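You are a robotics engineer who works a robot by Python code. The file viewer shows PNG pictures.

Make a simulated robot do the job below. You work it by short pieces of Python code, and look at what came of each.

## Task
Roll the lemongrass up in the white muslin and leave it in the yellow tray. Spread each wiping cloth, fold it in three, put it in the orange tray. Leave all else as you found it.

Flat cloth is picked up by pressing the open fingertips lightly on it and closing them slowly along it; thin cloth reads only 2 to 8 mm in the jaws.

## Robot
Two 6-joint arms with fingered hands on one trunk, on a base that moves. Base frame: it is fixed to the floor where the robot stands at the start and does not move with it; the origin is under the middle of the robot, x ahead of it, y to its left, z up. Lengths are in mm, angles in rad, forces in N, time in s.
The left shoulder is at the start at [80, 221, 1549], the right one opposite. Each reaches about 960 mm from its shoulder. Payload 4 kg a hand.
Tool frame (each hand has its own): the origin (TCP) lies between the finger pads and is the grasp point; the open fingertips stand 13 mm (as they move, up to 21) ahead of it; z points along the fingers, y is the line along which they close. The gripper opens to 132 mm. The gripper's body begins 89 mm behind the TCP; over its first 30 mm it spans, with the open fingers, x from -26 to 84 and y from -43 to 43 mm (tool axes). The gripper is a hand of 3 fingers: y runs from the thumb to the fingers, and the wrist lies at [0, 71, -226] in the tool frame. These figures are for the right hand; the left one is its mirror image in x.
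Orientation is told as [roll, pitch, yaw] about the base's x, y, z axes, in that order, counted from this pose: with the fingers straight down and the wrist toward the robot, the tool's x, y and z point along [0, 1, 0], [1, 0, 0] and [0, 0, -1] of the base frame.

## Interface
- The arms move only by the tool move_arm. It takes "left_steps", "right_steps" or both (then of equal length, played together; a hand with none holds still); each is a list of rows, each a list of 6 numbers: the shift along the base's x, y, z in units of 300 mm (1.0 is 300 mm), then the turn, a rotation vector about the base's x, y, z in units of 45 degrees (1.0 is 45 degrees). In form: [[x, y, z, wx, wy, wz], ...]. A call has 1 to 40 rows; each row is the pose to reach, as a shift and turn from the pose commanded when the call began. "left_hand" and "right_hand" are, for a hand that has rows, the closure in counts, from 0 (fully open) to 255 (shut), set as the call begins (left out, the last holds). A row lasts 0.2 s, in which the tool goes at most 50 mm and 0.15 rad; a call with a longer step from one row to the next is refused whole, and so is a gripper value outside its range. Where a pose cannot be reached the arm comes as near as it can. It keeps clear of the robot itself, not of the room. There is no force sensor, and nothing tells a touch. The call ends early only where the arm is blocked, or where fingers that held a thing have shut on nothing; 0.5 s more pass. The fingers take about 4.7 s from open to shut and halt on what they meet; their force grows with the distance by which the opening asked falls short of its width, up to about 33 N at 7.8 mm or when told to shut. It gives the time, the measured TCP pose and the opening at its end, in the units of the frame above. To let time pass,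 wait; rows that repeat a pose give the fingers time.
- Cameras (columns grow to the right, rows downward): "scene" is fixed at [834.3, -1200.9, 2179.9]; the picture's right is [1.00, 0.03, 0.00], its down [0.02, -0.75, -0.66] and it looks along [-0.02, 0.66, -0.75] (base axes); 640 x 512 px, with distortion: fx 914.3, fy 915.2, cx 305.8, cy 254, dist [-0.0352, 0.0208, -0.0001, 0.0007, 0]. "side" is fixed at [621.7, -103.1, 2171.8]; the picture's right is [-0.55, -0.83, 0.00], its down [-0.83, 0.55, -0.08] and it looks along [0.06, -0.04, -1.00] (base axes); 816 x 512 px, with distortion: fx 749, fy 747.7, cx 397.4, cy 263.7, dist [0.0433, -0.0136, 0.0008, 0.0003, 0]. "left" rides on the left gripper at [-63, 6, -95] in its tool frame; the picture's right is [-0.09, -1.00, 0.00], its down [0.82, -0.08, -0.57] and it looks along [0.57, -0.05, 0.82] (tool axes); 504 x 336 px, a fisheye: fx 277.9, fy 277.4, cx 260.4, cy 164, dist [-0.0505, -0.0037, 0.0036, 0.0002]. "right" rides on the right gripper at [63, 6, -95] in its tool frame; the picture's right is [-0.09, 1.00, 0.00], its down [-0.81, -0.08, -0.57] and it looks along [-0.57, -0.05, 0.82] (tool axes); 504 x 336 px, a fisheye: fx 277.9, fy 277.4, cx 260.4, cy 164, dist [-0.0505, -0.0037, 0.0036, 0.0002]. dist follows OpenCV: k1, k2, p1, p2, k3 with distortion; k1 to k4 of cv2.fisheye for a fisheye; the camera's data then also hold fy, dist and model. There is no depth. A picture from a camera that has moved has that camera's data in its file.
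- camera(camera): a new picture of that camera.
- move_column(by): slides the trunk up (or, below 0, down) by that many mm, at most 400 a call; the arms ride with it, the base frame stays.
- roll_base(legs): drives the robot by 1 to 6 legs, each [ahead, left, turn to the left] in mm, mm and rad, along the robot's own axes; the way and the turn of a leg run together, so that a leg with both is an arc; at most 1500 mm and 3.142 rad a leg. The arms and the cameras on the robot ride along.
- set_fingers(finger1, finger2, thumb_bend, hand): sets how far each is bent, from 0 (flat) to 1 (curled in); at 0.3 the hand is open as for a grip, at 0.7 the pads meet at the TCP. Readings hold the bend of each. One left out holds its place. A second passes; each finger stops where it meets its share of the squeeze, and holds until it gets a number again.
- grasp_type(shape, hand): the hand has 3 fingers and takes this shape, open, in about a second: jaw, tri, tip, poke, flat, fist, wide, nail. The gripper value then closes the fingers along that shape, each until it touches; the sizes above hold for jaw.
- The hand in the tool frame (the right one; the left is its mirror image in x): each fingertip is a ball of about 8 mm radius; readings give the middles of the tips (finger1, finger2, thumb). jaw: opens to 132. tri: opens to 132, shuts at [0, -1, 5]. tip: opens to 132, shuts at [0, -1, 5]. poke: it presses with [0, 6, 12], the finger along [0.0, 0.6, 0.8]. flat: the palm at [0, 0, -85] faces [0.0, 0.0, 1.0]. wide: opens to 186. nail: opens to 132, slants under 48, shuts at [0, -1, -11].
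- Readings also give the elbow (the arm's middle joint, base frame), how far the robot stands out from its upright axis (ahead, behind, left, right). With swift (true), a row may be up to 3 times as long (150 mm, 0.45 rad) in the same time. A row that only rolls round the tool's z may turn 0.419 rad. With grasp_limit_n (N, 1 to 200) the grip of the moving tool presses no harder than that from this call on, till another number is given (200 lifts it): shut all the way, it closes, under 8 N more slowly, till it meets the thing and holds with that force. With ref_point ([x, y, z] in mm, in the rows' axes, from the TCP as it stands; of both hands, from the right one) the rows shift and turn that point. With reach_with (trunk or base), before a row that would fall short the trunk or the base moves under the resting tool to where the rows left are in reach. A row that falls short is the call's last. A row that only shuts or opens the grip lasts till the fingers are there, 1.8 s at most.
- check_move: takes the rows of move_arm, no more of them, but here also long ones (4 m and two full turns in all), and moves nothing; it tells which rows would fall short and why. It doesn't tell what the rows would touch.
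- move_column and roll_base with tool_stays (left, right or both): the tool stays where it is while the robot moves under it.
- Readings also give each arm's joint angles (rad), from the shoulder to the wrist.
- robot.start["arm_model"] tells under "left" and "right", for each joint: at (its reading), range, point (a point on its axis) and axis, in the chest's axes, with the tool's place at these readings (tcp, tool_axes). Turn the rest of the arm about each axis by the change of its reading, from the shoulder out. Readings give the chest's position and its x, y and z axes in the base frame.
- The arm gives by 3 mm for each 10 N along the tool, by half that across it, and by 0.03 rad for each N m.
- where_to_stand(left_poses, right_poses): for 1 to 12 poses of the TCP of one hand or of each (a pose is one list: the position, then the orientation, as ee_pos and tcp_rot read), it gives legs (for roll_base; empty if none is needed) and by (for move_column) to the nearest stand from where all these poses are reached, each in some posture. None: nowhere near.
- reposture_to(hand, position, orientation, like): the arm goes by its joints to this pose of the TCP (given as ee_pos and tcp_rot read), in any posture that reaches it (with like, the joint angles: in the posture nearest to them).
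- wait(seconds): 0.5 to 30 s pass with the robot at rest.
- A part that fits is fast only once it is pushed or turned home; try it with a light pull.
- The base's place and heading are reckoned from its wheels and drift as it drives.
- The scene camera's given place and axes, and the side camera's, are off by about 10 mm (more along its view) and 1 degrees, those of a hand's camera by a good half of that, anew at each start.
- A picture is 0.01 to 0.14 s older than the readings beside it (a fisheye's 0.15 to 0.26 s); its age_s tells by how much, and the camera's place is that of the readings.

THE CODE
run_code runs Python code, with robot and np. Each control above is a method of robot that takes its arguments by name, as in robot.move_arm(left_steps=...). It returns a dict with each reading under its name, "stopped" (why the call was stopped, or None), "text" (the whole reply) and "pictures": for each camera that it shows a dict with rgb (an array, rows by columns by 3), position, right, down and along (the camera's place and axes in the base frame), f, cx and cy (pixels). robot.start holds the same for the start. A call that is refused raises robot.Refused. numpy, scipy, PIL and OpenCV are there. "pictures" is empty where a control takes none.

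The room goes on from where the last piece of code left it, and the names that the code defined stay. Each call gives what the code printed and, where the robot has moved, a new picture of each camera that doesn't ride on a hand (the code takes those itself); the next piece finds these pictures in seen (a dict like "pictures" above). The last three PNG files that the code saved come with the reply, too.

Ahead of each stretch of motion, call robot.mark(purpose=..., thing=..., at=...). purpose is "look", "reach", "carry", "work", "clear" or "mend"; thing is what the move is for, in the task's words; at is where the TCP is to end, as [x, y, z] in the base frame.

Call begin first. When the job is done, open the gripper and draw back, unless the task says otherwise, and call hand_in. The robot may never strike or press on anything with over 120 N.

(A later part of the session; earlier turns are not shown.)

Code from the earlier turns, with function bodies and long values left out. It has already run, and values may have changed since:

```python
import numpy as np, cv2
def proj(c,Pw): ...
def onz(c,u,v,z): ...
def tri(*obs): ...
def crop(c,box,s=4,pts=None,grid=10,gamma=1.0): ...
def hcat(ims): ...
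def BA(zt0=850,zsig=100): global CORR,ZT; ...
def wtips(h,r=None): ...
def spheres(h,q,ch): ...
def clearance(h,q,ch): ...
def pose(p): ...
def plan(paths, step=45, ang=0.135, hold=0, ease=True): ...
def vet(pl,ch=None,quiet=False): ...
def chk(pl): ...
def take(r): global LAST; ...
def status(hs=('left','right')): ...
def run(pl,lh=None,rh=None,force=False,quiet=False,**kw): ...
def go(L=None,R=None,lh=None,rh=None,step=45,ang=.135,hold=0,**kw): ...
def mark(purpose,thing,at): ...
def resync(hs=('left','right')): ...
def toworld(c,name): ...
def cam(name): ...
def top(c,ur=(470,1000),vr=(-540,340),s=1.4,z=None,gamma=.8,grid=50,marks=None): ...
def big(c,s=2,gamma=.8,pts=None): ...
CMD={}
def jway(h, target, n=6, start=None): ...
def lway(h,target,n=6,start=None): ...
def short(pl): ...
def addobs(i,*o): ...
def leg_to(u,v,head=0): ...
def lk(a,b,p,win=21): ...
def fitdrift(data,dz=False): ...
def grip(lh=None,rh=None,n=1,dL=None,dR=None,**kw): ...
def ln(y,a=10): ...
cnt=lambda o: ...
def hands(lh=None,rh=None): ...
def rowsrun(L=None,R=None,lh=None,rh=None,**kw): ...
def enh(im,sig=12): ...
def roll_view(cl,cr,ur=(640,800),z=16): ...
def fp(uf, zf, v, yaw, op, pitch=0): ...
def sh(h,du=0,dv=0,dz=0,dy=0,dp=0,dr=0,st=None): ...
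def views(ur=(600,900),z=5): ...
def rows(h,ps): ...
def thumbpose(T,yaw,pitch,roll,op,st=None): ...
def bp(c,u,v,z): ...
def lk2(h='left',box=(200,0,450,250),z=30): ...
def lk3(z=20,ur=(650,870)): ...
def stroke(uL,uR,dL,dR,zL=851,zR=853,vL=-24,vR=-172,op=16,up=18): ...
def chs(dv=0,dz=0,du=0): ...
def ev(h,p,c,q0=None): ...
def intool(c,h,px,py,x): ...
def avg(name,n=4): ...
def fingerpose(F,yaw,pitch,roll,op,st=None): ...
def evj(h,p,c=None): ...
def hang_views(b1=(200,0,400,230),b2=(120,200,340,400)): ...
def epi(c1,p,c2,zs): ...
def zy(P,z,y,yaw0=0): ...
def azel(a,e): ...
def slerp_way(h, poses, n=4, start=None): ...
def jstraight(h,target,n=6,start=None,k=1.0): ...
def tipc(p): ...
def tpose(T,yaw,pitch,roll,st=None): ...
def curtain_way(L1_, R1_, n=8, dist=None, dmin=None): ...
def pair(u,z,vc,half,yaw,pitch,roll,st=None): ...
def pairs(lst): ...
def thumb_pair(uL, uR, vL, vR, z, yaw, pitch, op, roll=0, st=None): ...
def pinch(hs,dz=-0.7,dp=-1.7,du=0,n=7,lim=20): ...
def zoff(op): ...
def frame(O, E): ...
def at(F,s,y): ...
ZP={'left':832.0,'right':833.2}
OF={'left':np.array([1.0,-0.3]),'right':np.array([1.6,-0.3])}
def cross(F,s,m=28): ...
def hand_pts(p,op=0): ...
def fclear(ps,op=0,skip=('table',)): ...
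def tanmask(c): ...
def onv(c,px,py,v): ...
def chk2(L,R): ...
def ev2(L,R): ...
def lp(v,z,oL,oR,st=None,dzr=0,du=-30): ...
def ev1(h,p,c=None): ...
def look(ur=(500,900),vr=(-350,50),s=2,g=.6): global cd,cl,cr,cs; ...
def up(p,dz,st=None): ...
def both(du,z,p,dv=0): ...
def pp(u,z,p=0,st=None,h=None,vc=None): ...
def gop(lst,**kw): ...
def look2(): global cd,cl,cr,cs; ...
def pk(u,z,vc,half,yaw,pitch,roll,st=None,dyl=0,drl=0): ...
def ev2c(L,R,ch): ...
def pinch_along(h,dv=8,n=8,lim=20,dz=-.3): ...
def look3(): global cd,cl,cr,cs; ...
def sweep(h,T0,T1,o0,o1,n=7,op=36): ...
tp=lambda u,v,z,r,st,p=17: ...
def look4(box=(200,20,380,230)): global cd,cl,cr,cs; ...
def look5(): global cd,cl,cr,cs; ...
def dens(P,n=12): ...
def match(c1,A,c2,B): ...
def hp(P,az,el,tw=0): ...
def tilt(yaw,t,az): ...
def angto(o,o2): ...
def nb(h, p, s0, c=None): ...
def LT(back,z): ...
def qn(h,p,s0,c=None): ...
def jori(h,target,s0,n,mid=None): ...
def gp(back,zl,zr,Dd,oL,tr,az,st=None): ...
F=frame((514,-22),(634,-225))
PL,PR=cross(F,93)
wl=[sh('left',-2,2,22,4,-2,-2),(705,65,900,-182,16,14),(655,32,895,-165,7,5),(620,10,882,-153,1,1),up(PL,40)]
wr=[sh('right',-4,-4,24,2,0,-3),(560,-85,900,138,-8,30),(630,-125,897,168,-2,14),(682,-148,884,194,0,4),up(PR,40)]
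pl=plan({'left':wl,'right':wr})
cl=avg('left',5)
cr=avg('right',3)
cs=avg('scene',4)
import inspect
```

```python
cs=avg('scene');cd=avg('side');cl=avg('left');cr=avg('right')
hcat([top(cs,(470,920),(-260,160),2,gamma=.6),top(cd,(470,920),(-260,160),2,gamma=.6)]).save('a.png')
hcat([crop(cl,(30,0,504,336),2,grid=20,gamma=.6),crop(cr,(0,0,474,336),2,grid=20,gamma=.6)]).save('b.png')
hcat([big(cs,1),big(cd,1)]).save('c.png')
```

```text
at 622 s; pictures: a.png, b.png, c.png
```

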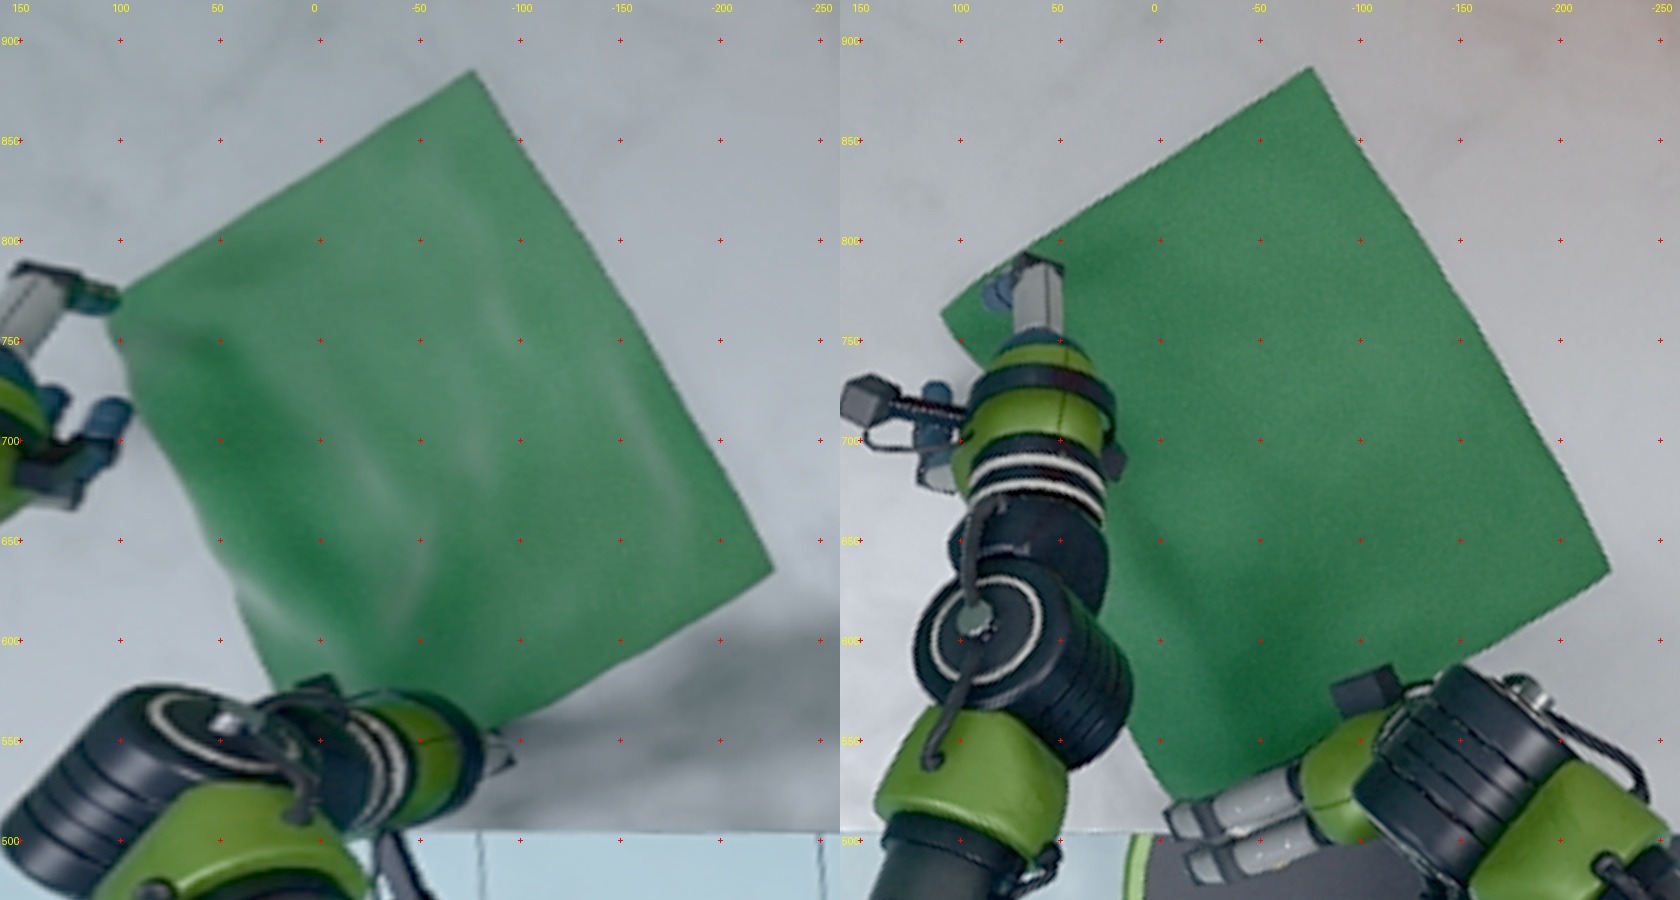

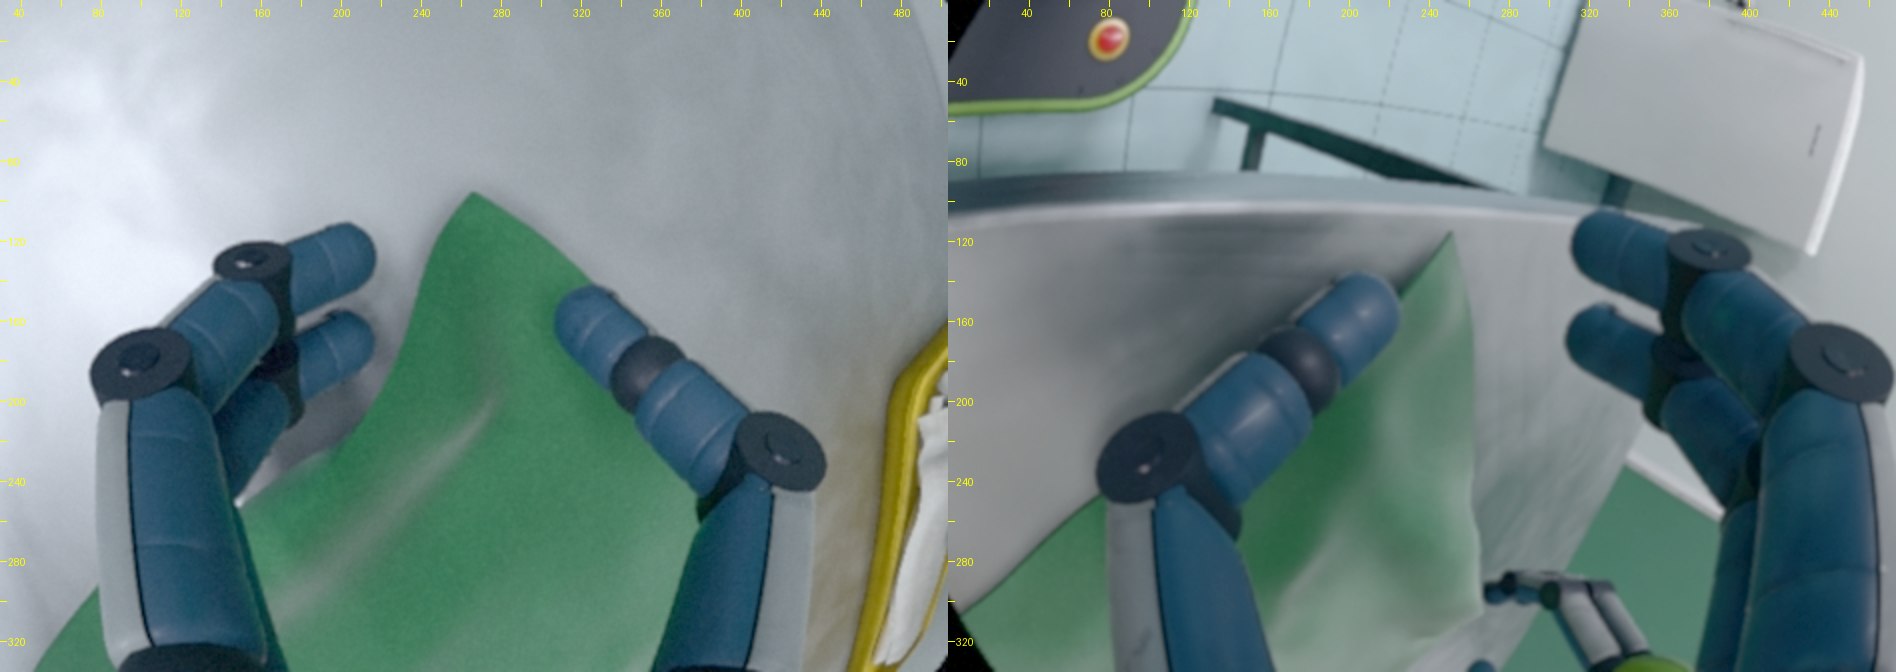

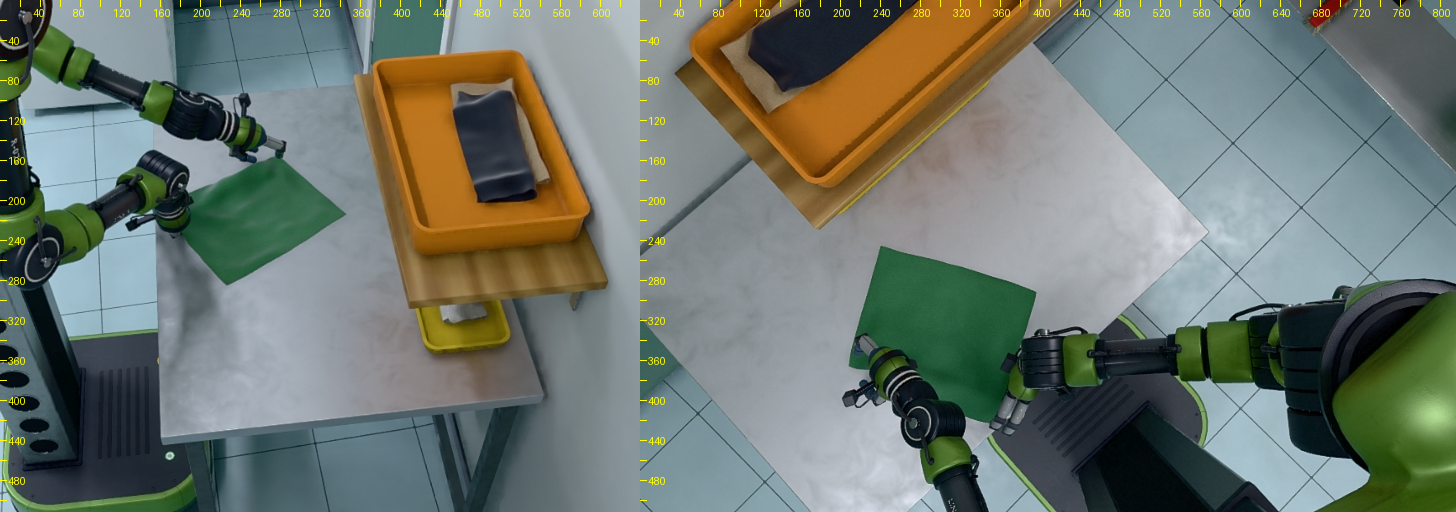

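```python
hcat([crop(cr,(190,200,340,336),6,grid=10,gamma=.8),crop(cl,(130,80,330,280),4,grid=10,gamma=.6)]).save('a.png')
hcat([crop(cs,(175,135,305,235),9,grid=10,gamma=.8)]).save('b.png')
import os
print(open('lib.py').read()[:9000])
```

```text
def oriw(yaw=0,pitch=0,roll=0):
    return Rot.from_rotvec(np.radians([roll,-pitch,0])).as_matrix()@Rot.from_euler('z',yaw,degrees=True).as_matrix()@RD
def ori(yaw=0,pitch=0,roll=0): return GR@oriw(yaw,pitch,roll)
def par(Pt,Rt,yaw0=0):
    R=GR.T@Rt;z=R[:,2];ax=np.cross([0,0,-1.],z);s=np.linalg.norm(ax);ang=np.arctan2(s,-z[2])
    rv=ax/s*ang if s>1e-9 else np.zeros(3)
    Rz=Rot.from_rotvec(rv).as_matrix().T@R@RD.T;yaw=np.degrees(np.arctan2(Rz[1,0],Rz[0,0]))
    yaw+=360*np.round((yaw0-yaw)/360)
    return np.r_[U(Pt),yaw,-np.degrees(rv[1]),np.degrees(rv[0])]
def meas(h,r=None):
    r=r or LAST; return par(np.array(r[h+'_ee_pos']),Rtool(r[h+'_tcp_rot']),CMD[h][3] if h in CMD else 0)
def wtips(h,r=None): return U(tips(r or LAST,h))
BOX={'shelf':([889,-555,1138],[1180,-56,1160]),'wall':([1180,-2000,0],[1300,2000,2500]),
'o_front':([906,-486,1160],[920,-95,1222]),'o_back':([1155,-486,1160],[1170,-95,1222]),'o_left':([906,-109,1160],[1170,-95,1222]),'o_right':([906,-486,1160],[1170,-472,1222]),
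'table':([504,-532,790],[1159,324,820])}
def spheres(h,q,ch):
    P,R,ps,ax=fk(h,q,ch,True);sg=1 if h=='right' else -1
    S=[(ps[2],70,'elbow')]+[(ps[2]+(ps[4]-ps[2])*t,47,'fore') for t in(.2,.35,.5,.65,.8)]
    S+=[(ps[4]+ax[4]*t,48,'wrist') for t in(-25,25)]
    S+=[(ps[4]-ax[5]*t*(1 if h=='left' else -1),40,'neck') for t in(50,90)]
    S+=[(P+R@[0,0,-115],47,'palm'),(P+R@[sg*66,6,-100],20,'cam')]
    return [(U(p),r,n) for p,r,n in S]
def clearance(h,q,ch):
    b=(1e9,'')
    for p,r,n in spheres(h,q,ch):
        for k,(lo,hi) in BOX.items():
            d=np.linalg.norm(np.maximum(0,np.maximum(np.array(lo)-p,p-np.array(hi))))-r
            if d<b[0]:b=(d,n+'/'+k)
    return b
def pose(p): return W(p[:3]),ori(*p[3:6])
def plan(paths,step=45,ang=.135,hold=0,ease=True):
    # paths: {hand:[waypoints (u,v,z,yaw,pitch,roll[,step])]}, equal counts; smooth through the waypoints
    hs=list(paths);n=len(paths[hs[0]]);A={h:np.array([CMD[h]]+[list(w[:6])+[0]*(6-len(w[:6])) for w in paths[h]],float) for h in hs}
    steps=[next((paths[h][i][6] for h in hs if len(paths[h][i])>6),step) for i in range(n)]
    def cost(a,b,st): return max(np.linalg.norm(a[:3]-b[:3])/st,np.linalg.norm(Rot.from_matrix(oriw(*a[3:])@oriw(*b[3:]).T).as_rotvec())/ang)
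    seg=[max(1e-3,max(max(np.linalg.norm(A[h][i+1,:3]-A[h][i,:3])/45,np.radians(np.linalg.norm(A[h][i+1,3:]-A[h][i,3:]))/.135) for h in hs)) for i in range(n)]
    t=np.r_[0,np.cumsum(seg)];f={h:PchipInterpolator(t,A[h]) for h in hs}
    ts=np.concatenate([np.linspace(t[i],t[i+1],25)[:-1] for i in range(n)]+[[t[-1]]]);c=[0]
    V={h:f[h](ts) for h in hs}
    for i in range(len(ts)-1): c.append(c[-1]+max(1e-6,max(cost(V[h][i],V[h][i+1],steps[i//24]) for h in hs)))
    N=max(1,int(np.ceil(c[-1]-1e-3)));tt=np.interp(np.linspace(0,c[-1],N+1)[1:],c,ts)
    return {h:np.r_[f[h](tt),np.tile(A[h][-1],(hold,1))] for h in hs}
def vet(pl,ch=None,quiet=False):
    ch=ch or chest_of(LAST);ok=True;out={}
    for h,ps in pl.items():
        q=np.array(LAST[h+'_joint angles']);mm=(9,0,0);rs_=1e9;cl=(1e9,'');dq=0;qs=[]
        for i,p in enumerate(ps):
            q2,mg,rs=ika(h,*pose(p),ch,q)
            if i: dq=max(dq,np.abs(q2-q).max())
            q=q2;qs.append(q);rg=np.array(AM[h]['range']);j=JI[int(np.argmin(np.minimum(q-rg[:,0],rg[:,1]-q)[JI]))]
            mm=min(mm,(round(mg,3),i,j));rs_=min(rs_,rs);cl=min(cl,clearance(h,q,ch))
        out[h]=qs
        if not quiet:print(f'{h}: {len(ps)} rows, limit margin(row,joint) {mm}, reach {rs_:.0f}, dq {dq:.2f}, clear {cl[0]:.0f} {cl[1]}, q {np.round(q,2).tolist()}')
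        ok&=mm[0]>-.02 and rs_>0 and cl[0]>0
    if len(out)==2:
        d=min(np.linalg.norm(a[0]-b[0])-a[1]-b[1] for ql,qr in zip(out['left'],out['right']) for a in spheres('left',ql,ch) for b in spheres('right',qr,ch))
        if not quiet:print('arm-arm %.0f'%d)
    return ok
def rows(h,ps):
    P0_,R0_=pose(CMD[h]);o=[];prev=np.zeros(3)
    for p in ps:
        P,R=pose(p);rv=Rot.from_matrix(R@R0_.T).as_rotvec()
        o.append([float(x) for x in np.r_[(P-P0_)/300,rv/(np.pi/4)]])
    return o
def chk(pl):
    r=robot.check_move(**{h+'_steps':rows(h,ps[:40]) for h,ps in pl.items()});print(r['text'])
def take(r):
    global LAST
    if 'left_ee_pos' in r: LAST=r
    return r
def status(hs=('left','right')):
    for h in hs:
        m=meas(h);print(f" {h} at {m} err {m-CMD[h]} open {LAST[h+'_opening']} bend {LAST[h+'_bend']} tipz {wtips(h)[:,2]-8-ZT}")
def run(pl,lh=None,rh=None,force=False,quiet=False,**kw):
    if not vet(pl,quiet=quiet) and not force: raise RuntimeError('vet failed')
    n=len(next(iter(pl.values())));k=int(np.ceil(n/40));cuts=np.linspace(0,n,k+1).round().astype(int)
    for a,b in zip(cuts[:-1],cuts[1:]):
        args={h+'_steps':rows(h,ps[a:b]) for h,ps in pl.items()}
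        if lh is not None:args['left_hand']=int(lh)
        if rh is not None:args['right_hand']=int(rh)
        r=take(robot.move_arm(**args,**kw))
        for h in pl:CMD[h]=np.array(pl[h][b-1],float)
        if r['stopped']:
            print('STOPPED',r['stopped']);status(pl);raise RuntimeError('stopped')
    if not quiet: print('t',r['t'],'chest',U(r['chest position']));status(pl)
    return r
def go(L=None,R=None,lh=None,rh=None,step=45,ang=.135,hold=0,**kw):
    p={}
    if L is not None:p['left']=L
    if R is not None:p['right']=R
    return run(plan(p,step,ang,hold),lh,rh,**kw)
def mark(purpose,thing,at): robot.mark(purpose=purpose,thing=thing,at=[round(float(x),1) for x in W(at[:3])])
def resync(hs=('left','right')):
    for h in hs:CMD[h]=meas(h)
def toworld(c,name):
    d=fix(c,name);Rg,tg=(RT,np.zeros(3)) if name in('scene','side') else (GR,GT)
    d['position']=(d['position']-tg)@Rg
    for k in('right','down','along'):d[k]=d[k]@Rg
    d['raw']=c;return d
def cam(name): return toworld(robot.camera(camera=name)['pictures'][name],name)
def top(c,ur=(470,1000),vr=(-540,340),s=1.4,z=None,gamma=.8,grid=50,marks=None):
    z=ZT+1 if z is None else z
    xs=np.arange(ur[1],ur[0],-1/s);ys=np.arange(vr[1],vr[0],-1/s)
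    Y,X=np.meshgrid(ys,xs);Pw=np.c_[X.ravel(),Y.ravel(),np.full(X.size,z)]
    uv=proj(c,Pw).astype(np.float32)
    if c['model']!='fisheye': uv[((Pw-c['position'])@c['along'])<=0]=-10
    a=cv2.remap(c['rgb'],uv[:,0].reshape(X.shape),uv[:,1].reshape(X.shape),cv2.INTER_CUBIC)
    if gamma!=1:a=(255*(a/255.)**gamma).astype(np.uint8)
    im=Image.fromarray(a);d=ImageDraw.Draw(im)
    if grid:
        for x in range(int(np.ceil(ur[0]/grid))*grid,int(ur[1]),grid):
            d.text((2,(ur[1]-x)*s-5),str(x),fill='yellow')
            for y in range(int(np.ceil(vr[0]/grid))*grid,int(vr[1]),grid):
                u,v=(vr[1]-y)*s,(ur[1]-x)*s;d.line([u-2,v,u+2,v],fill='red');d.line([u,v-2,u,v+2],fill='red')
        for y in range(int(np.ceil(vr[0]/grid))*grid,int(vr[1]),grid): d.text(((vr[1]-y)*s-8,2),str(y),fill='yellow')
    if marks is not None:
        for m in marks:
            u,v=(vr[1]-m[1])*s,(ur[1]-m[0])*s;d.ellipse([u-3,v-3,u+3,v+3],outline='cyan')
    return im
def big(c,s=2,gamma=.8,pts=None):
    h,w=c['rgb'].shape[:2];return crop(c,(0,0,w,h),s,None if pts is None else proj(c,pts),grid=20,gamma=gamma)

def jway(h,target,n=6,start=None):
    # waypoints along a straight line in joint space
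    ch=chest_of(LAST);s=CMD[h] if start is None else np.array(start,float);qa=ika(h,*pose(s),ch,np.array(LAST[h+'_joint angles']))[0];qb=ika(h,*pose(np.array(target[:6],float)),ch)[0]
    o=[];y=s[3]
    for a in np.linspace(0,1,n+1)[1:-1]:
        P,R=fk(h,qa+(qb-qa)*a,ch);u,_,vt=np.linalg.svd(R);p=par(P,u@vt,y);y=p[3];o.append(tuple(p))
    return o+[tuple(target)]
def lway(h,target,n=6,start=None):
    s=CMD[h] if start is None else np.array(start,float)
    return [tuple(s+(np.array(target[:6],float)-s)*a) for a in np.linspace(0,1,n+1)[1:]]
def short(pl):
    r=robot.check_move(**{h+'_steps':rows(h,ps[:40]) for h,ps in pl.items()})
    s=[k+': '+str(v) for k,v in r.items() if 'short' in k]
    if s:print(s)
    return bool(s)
at 622 s; pictures: a.png, b.png
```

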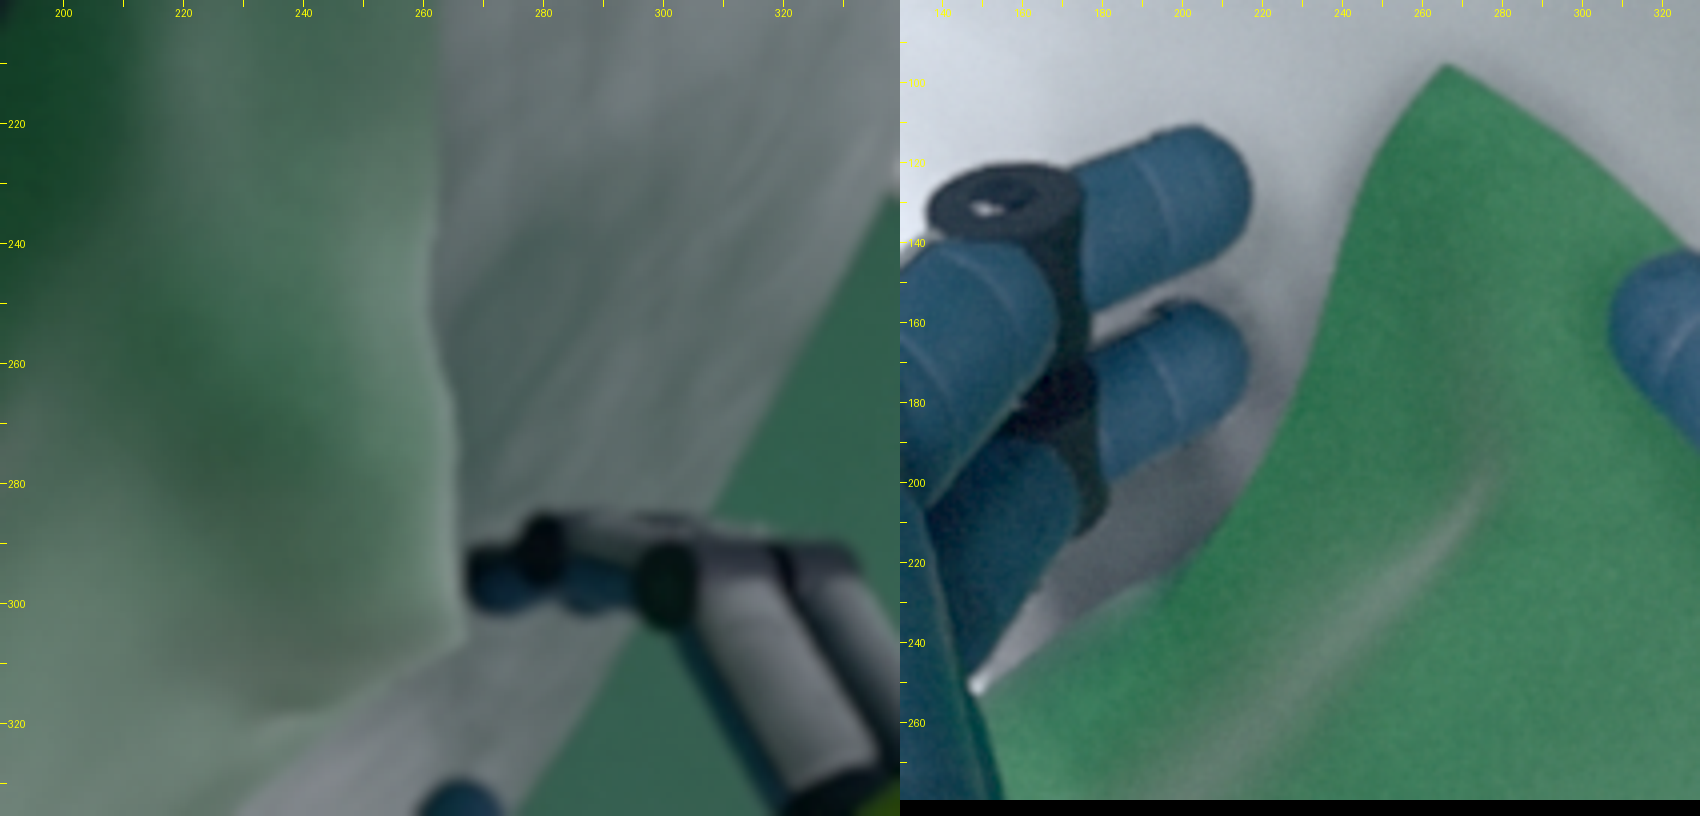

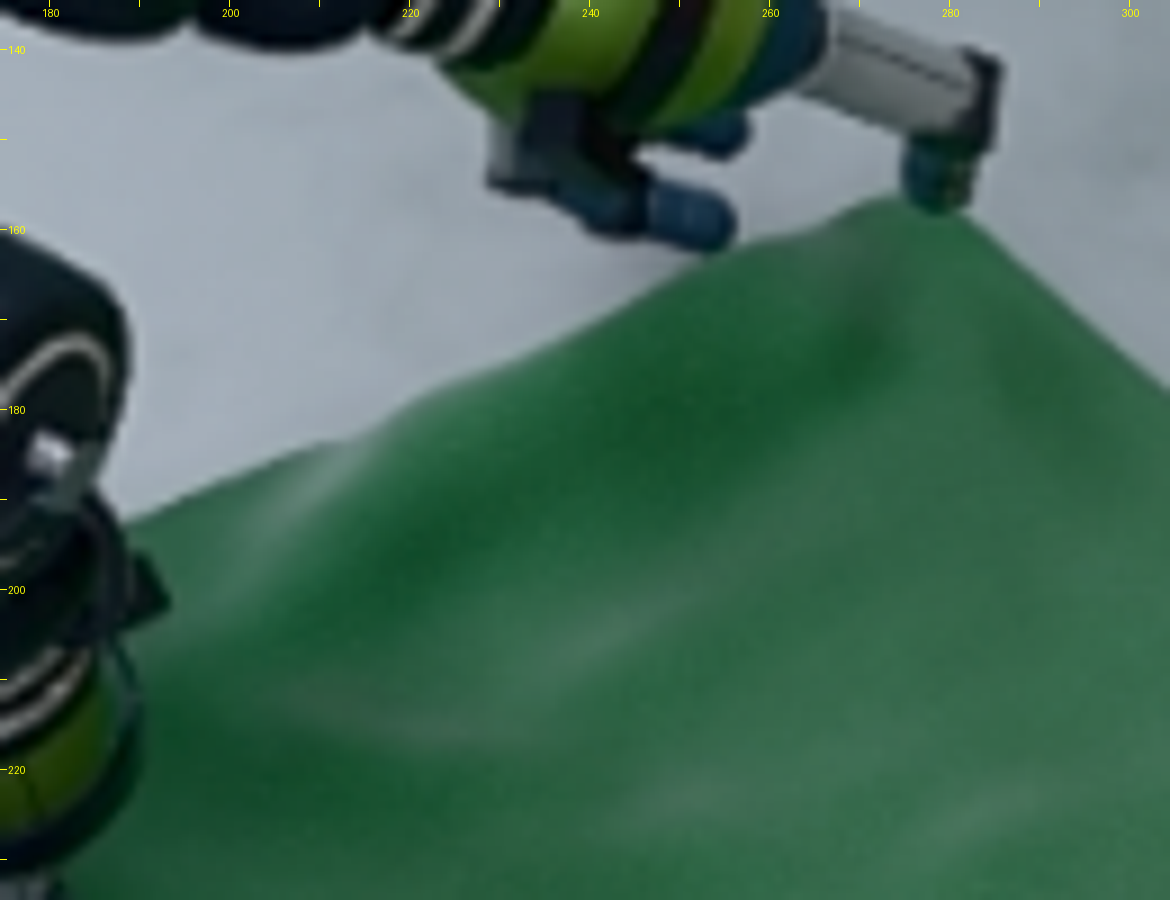

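```python
print(cr['position'],cl['position'])
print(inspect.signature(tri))
# far-left corner: scene, side, left
pts=np.array([[763,109,ZT+1],[760,106,ZT+1],[750,123,ZT+1],[886,-76,ZT+1],[628,44,ZT+1],[508,-20,ZT+1]])
for n,c in (('cs',cs),('cd',cd),('cl',cl),('cr',cr)): print(n,np.round(proj(c,pts),1).tolist())
for z in (0,5,10,15,20,25,30):
    print(z,'cl corner',onz(cl,266,95.5,ZT+z)[:2],'cs',onz(cs,273.5,156.5,ZT+z)[:2],'cr apex',onz(cr,266.5,305.5,ZT+z)[:2])
# silhouettes
S_cl=[(266,95.5),(252,111),(243,130),(236,155),(229,180),(220,198),(208,212),(197,223),(180,230),(165,240),(150,252)]
S_cs=[(273.5,156.5),(268,158),(262,160.5),(253,163),(240,170.5),(230,175),(222,178),(214,183),(208,184),(190,192)]
S_cr=[(262,205),(262,235),(261,250),(264,268),(265,290),(266.5,305.5),(255,312),(243,318),(232,319)]
F0=frame((508,-20),(634,-225))
def sy(P): d=np.array(P[:2])-F0[0];return np.round([d@F0[1],d@F0[2]]).astype(int).tolist()
for z in (1,10,20):
    print('z',z)
    for n,c,S in (('cl',cl,S_cl),('cs',cs,S_cs),('cr',cr,S_cr)): print(' ',n,[sy(onz(c,*p,ZT+z)) for p in S])
print(sy((886,-76)),sy(cl['position']),sy(cr['position']),sy(cs['position']))
```

```text
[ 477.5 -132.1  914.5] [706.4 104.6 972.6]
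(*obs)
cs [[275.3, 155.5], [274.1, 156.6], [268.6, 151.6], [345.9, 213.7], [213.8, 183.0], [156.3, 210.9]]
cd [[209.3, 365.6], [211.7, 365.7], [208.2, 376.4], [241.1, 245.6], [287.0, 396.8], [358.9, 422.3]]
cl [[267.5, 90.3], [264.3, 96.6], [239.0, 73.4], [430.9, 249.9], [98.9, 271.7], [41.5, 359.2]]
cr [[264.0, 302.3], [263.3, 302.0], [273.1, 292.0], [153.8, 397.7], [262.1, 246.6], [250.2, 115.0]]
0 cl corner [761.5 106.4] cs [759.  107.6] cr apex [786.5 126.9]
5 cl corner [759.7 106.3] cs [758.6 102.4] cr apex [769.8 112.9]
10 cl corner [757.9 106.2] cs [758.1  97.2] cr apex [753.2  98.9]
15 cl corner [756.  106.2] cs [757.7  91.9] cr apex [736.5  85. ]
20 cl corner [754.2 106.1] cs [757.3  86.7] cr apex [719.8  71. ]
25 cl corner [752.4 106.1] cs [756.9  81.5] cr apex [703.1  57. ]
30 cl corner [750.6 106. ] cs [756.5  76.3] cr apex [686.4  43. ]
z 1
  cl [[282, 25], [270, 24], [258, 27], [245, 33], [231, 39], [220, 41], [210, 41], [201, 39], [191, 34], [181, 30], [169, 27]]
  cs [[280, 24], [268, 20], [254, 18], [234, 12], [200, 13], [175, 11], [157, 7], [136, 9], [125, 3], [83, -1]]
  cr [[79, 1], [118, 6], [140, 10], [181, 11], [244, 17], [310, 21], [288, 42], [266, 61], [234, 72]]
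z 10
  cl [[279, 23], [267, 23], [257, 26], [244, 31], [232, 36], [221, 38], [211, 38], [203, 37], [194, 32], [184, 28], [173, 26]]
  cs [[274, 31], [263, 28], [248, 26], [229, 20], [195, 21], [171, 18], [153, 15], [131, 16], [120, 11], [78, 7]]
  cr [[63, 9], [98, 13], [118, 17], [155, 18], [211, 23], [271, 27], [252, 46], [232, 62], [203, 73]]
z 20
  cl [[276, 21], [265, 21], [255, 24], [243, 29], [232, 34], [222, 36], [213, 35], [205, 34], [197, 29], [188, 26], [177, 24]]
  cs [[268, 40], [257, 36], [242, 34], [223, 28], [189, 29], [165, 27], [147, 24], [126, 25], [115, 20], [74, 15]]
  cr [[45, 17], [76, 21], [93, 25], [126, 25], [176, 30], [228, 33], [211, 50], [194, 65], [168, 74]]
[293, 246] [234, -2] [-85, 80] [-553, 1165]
at 622 s; pictures: none, as the robot has not moved
```

```python
print(np.round(wl,1));print(np.round(wr,1));print(OF,ZP)
F0=frame((508,-20),(634,-225));print(F0)
def slide(a,s,y,O1=(528,-22)):
    th=np.radians(F0[4]*(1-a));O=F0[0]+(np.array(O1)-F0[0])*a
    return O+s*np.array([np.cos(th),np.sin(th)])+y*np.array([np.sin(th),-np.cos(th)]),np.degrees(th)
def Lp(a,z=832.4):
    P,th=slide(a,246,190);return (*P,z,-180+th,-.8,0)
def Rp(a,z=833.5):
    P,th=slide(a,62,212);return (*P,z,172+th,-.8,0)
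for a in (0,.5,1):
    print(np.round(Lp(a),1),np.round(Rp(a),1))
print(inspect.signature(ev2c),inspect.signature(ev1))
pl={'left':np.array([Lp(a) for a in np.linspace(0,1,9)]),'right':np.array([Rp(a) for a in np.linspace(0,1,9)])}
vet(pl)
```

```text
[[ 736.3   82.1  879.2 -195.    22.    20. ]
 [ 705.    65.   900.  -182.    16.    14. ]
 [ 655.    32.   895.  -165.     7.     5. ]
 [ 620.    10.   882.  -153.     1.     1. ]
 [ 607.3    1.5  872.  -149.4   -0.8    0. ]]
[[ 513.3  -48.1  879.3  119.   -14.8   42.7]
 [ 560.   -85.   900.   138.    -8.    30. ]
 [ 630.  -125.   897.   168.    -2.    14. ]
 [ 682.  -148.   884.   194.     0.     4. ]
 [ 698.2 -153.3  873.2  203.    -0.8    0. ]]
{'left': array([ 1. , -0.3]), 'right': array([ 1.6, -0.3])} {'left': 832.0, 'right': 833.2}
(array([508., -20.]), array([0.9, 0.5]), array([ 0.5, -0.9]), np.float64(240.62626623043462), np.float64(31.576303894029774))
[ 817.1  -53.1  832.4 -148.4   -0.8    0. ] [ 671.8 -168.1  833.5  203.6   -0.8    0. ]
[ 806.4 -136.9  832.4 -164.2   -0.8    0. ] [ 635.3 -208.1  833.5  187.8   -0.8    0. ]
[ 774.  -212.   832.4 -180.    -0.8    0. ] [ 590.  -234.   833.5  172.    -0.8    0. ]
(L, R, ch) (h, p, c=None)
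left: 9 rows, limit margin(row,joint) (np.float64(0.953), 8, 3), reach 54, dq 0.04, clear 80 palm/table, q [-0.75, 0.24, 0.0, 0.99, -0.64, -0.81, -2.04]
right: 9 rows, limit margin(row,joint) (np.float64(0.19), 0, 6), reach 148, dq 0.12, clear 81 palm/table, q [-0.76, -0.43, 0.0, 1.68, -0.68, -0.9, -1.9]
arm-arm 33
at 622 s; pictures: none, as the robot has not moved
```

```python
def Lp(a,z=832.4):
    P,th=slide(a,250,178);return (*P,z,-180+th,-.8,0)
l0=Lp(0,846);r0=Rp(0,847)
wl=[(739,80,877,-195,22,20),(762,50,892,-182,16,14),(790,5,886,-165,7,5),(809,-30,864,-152,1,1),l0+(18,)]
wr=[(513.3,-48.1,879.3,119,-14.8,42.7),(555,-88,898,138,-8,30),(615,-132,890,168,-2,14),(661,-161,866,195,0,4),r0+(18,)]
pl=plan({'left':wl,'right':wr})
print(vet(pl),short(pl),cnt(34))
for h in pl:
    print(h,[round(float(min(p[2] for p in tipc(*[q],34)))-8-ZT) for q in pl[h]] if False else '')
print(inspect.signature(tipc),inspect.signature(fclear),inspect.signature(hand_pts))
```

```text
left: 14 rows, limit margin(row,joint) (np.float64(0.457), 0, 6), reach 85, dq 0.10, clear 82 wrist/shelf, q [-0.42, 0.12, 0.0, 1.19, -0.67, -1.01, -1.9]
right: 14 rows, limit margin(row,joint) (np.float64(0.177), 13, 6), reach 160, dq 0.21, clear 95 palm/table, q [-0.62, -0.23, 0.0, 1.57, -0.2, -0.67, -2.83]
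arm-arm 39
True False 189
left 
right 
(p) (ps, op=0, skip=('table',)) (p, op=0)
at 622 s; pictures: scene, side
```

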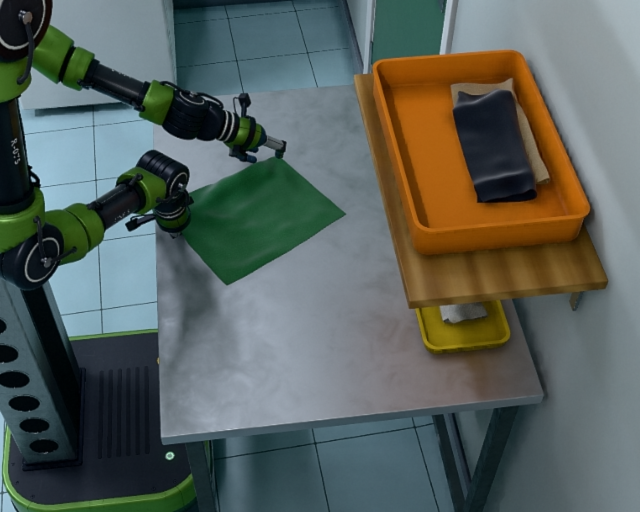

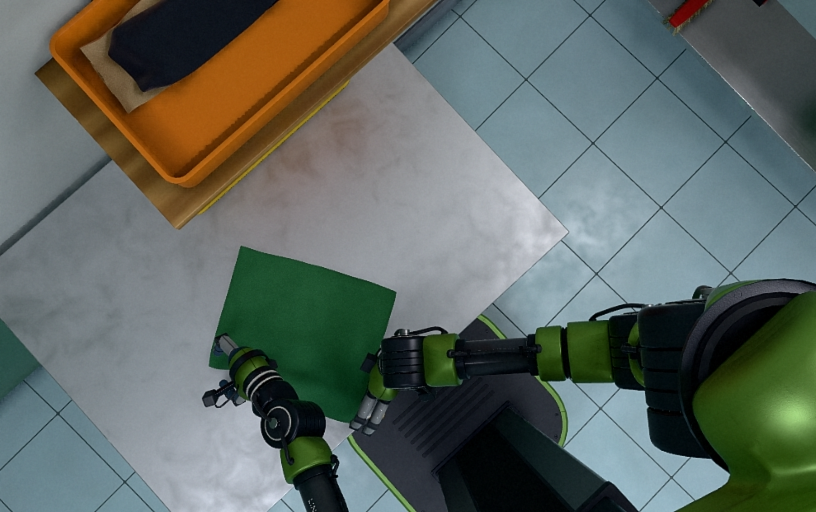

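```python
mark('reach','green wiping cloth',Lp(0))
pl=plan({'left':wl+[Lp(0)+(7,)],'right':wr+[Rp(0)+(7,)]})
assert not short(pl)
run(pl,lh=cnt(34),rh=cnt(34))
look((470,920),(-290,160),2,.6)
```

```text
left: 16 rows, limit margin(row,joint) (np.float64(0.457), 0, 6), reach 74, dq 0.09, clear 80 palm/table, q [-0.42, 0.14, 0.0, 1.13, -0.69, -0.97, -1.86]
right: 16 rows, limit margin(row,joint) (np.float64(0.177), 13, 6), reach 148, dq 0.22, clear 81 palm/table, q [-0.62, -0.22, 0.0, 1.52, -0.21, -0.64, -2.81]
arm-arm 39
t 625.8 chest [ 310.7 -135.  1561.6]
 left at [ 813.7  -40.4  834.6 -148.4   -0.8   -0.2] err [-0.5  0.4  2.2  0.  -0.  -0.2] open 35.0 bend [0.6, 0.6, 0.59] tipz [ 0.6  0.7 -0. ]
 right at [ 670.8 -167.5  835.7  203.5   -0.6    0.2] err [-1.   0.7  2.2 -0.1  0.2  0.2] open 33.4 bend [0.59, 0.6, 0.6] tipz [-0.4  0.1  1.8]
at 626 s; pictures: scene, side, a.png, b.png
```

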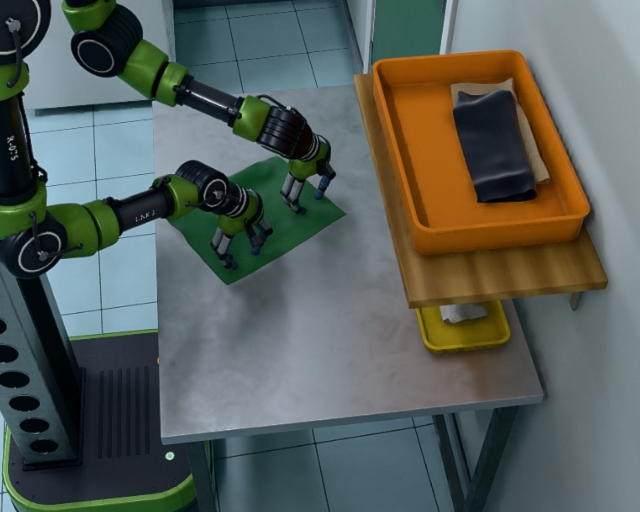

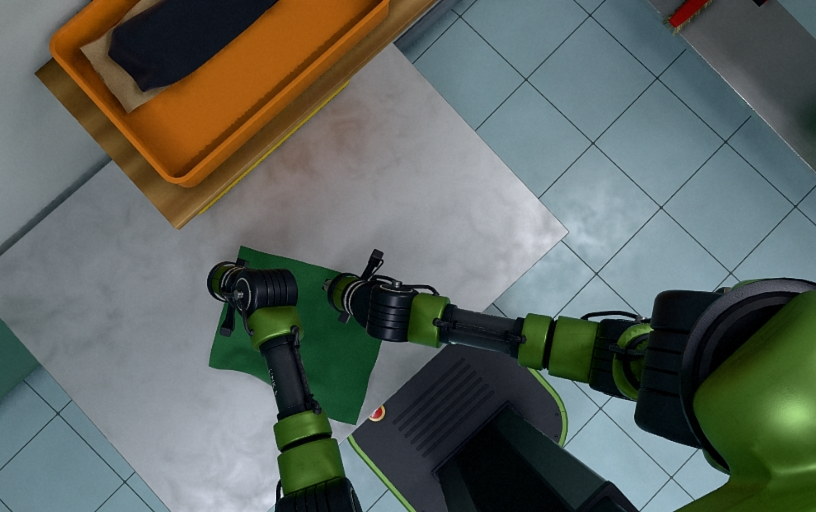

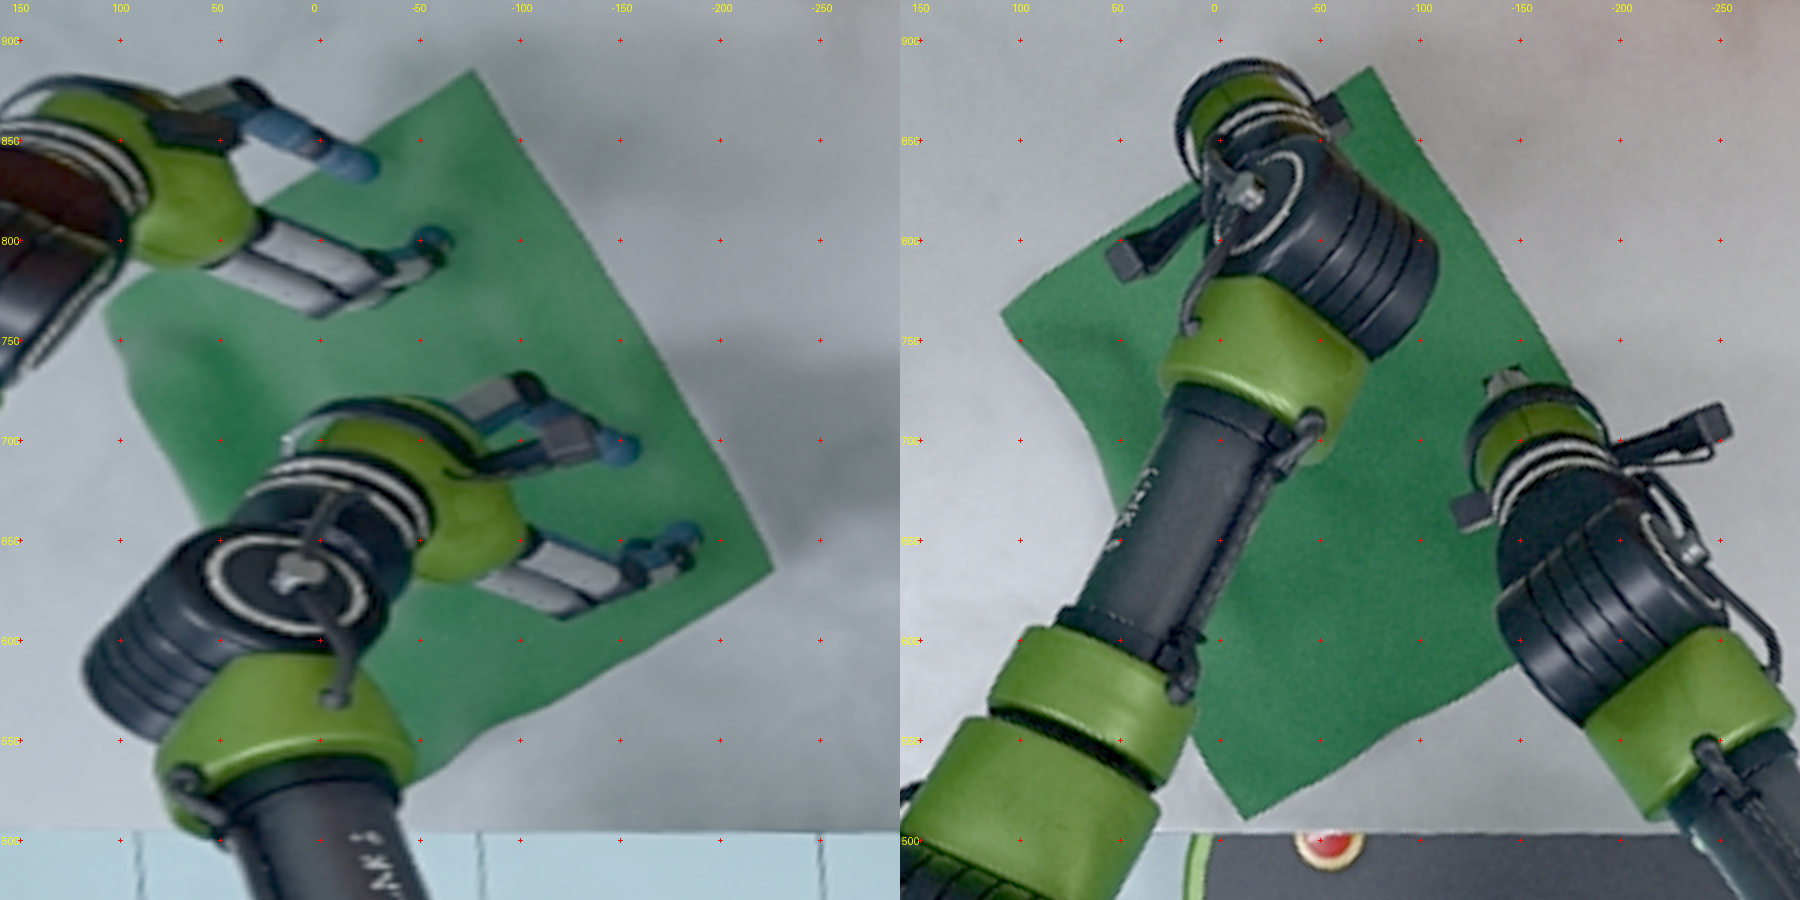

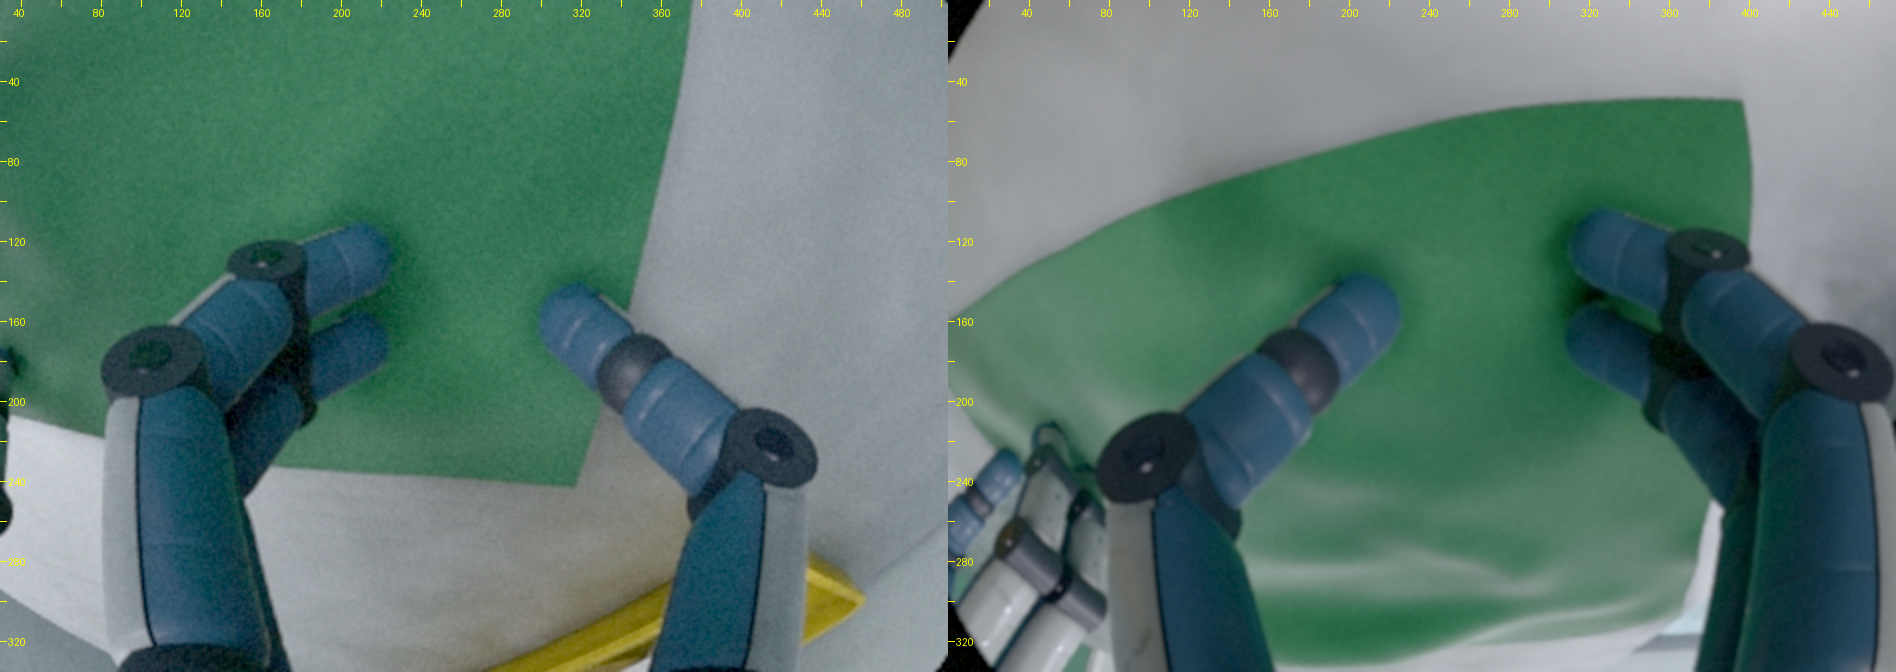

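```python
mark('work','green wiping cloth',Lp(1))
A=[.05,.13,.24,.36,.48,.60,.72,.83,.92,.98,1]
pl={'left':np.array([Lp(a,832.2) for a in A]),'right':np.array([Rp(a,833.2) for a in A])}
assert not short(pl)
run(pl)
look((470,920),(-320,130),2,.6)
```

```text
left: 11 rows, limit margin(row,joint) (np.float64(0.929), 10, 6), reach 57, dq 0.04, clear 80 palm/table, q [-0.72, 0.23, 0.0, 1.01, -0.62, -0.8, -2.07]
right: 11 rows, limit margin(row,joint) (np.float64(0.236), 0, 6), reach 150, dq 0.11, clear 81 palm/table, q [-0.76, -0.43, 0.0, 1.67, -0.68, -0.9, -1.9]
arm-arm 39
t 628.7 chest [ 310.7 -135.3 1561.4]
 left at [ 778.3 -200.   834.4 -180.1   -0.8    0.1] err [ 0.3 -0.   2.2 -0.1 -0.   0.1] open 35.9 bend [0.6, 0.6, 0.59] tipz [0.3 0.6 0.1]
 right at [ 589.3 -232.9  835.7  172.3   -0.6   -0. ] err [-0.7  1.1  2.5  0.3  0.2 -0. ] open 33.8 bend [0.6, 0.6, 0.6] tipz [1.3 0.9 1.7]
at 629 s; pictures: scene, side, a.png, b.png
```

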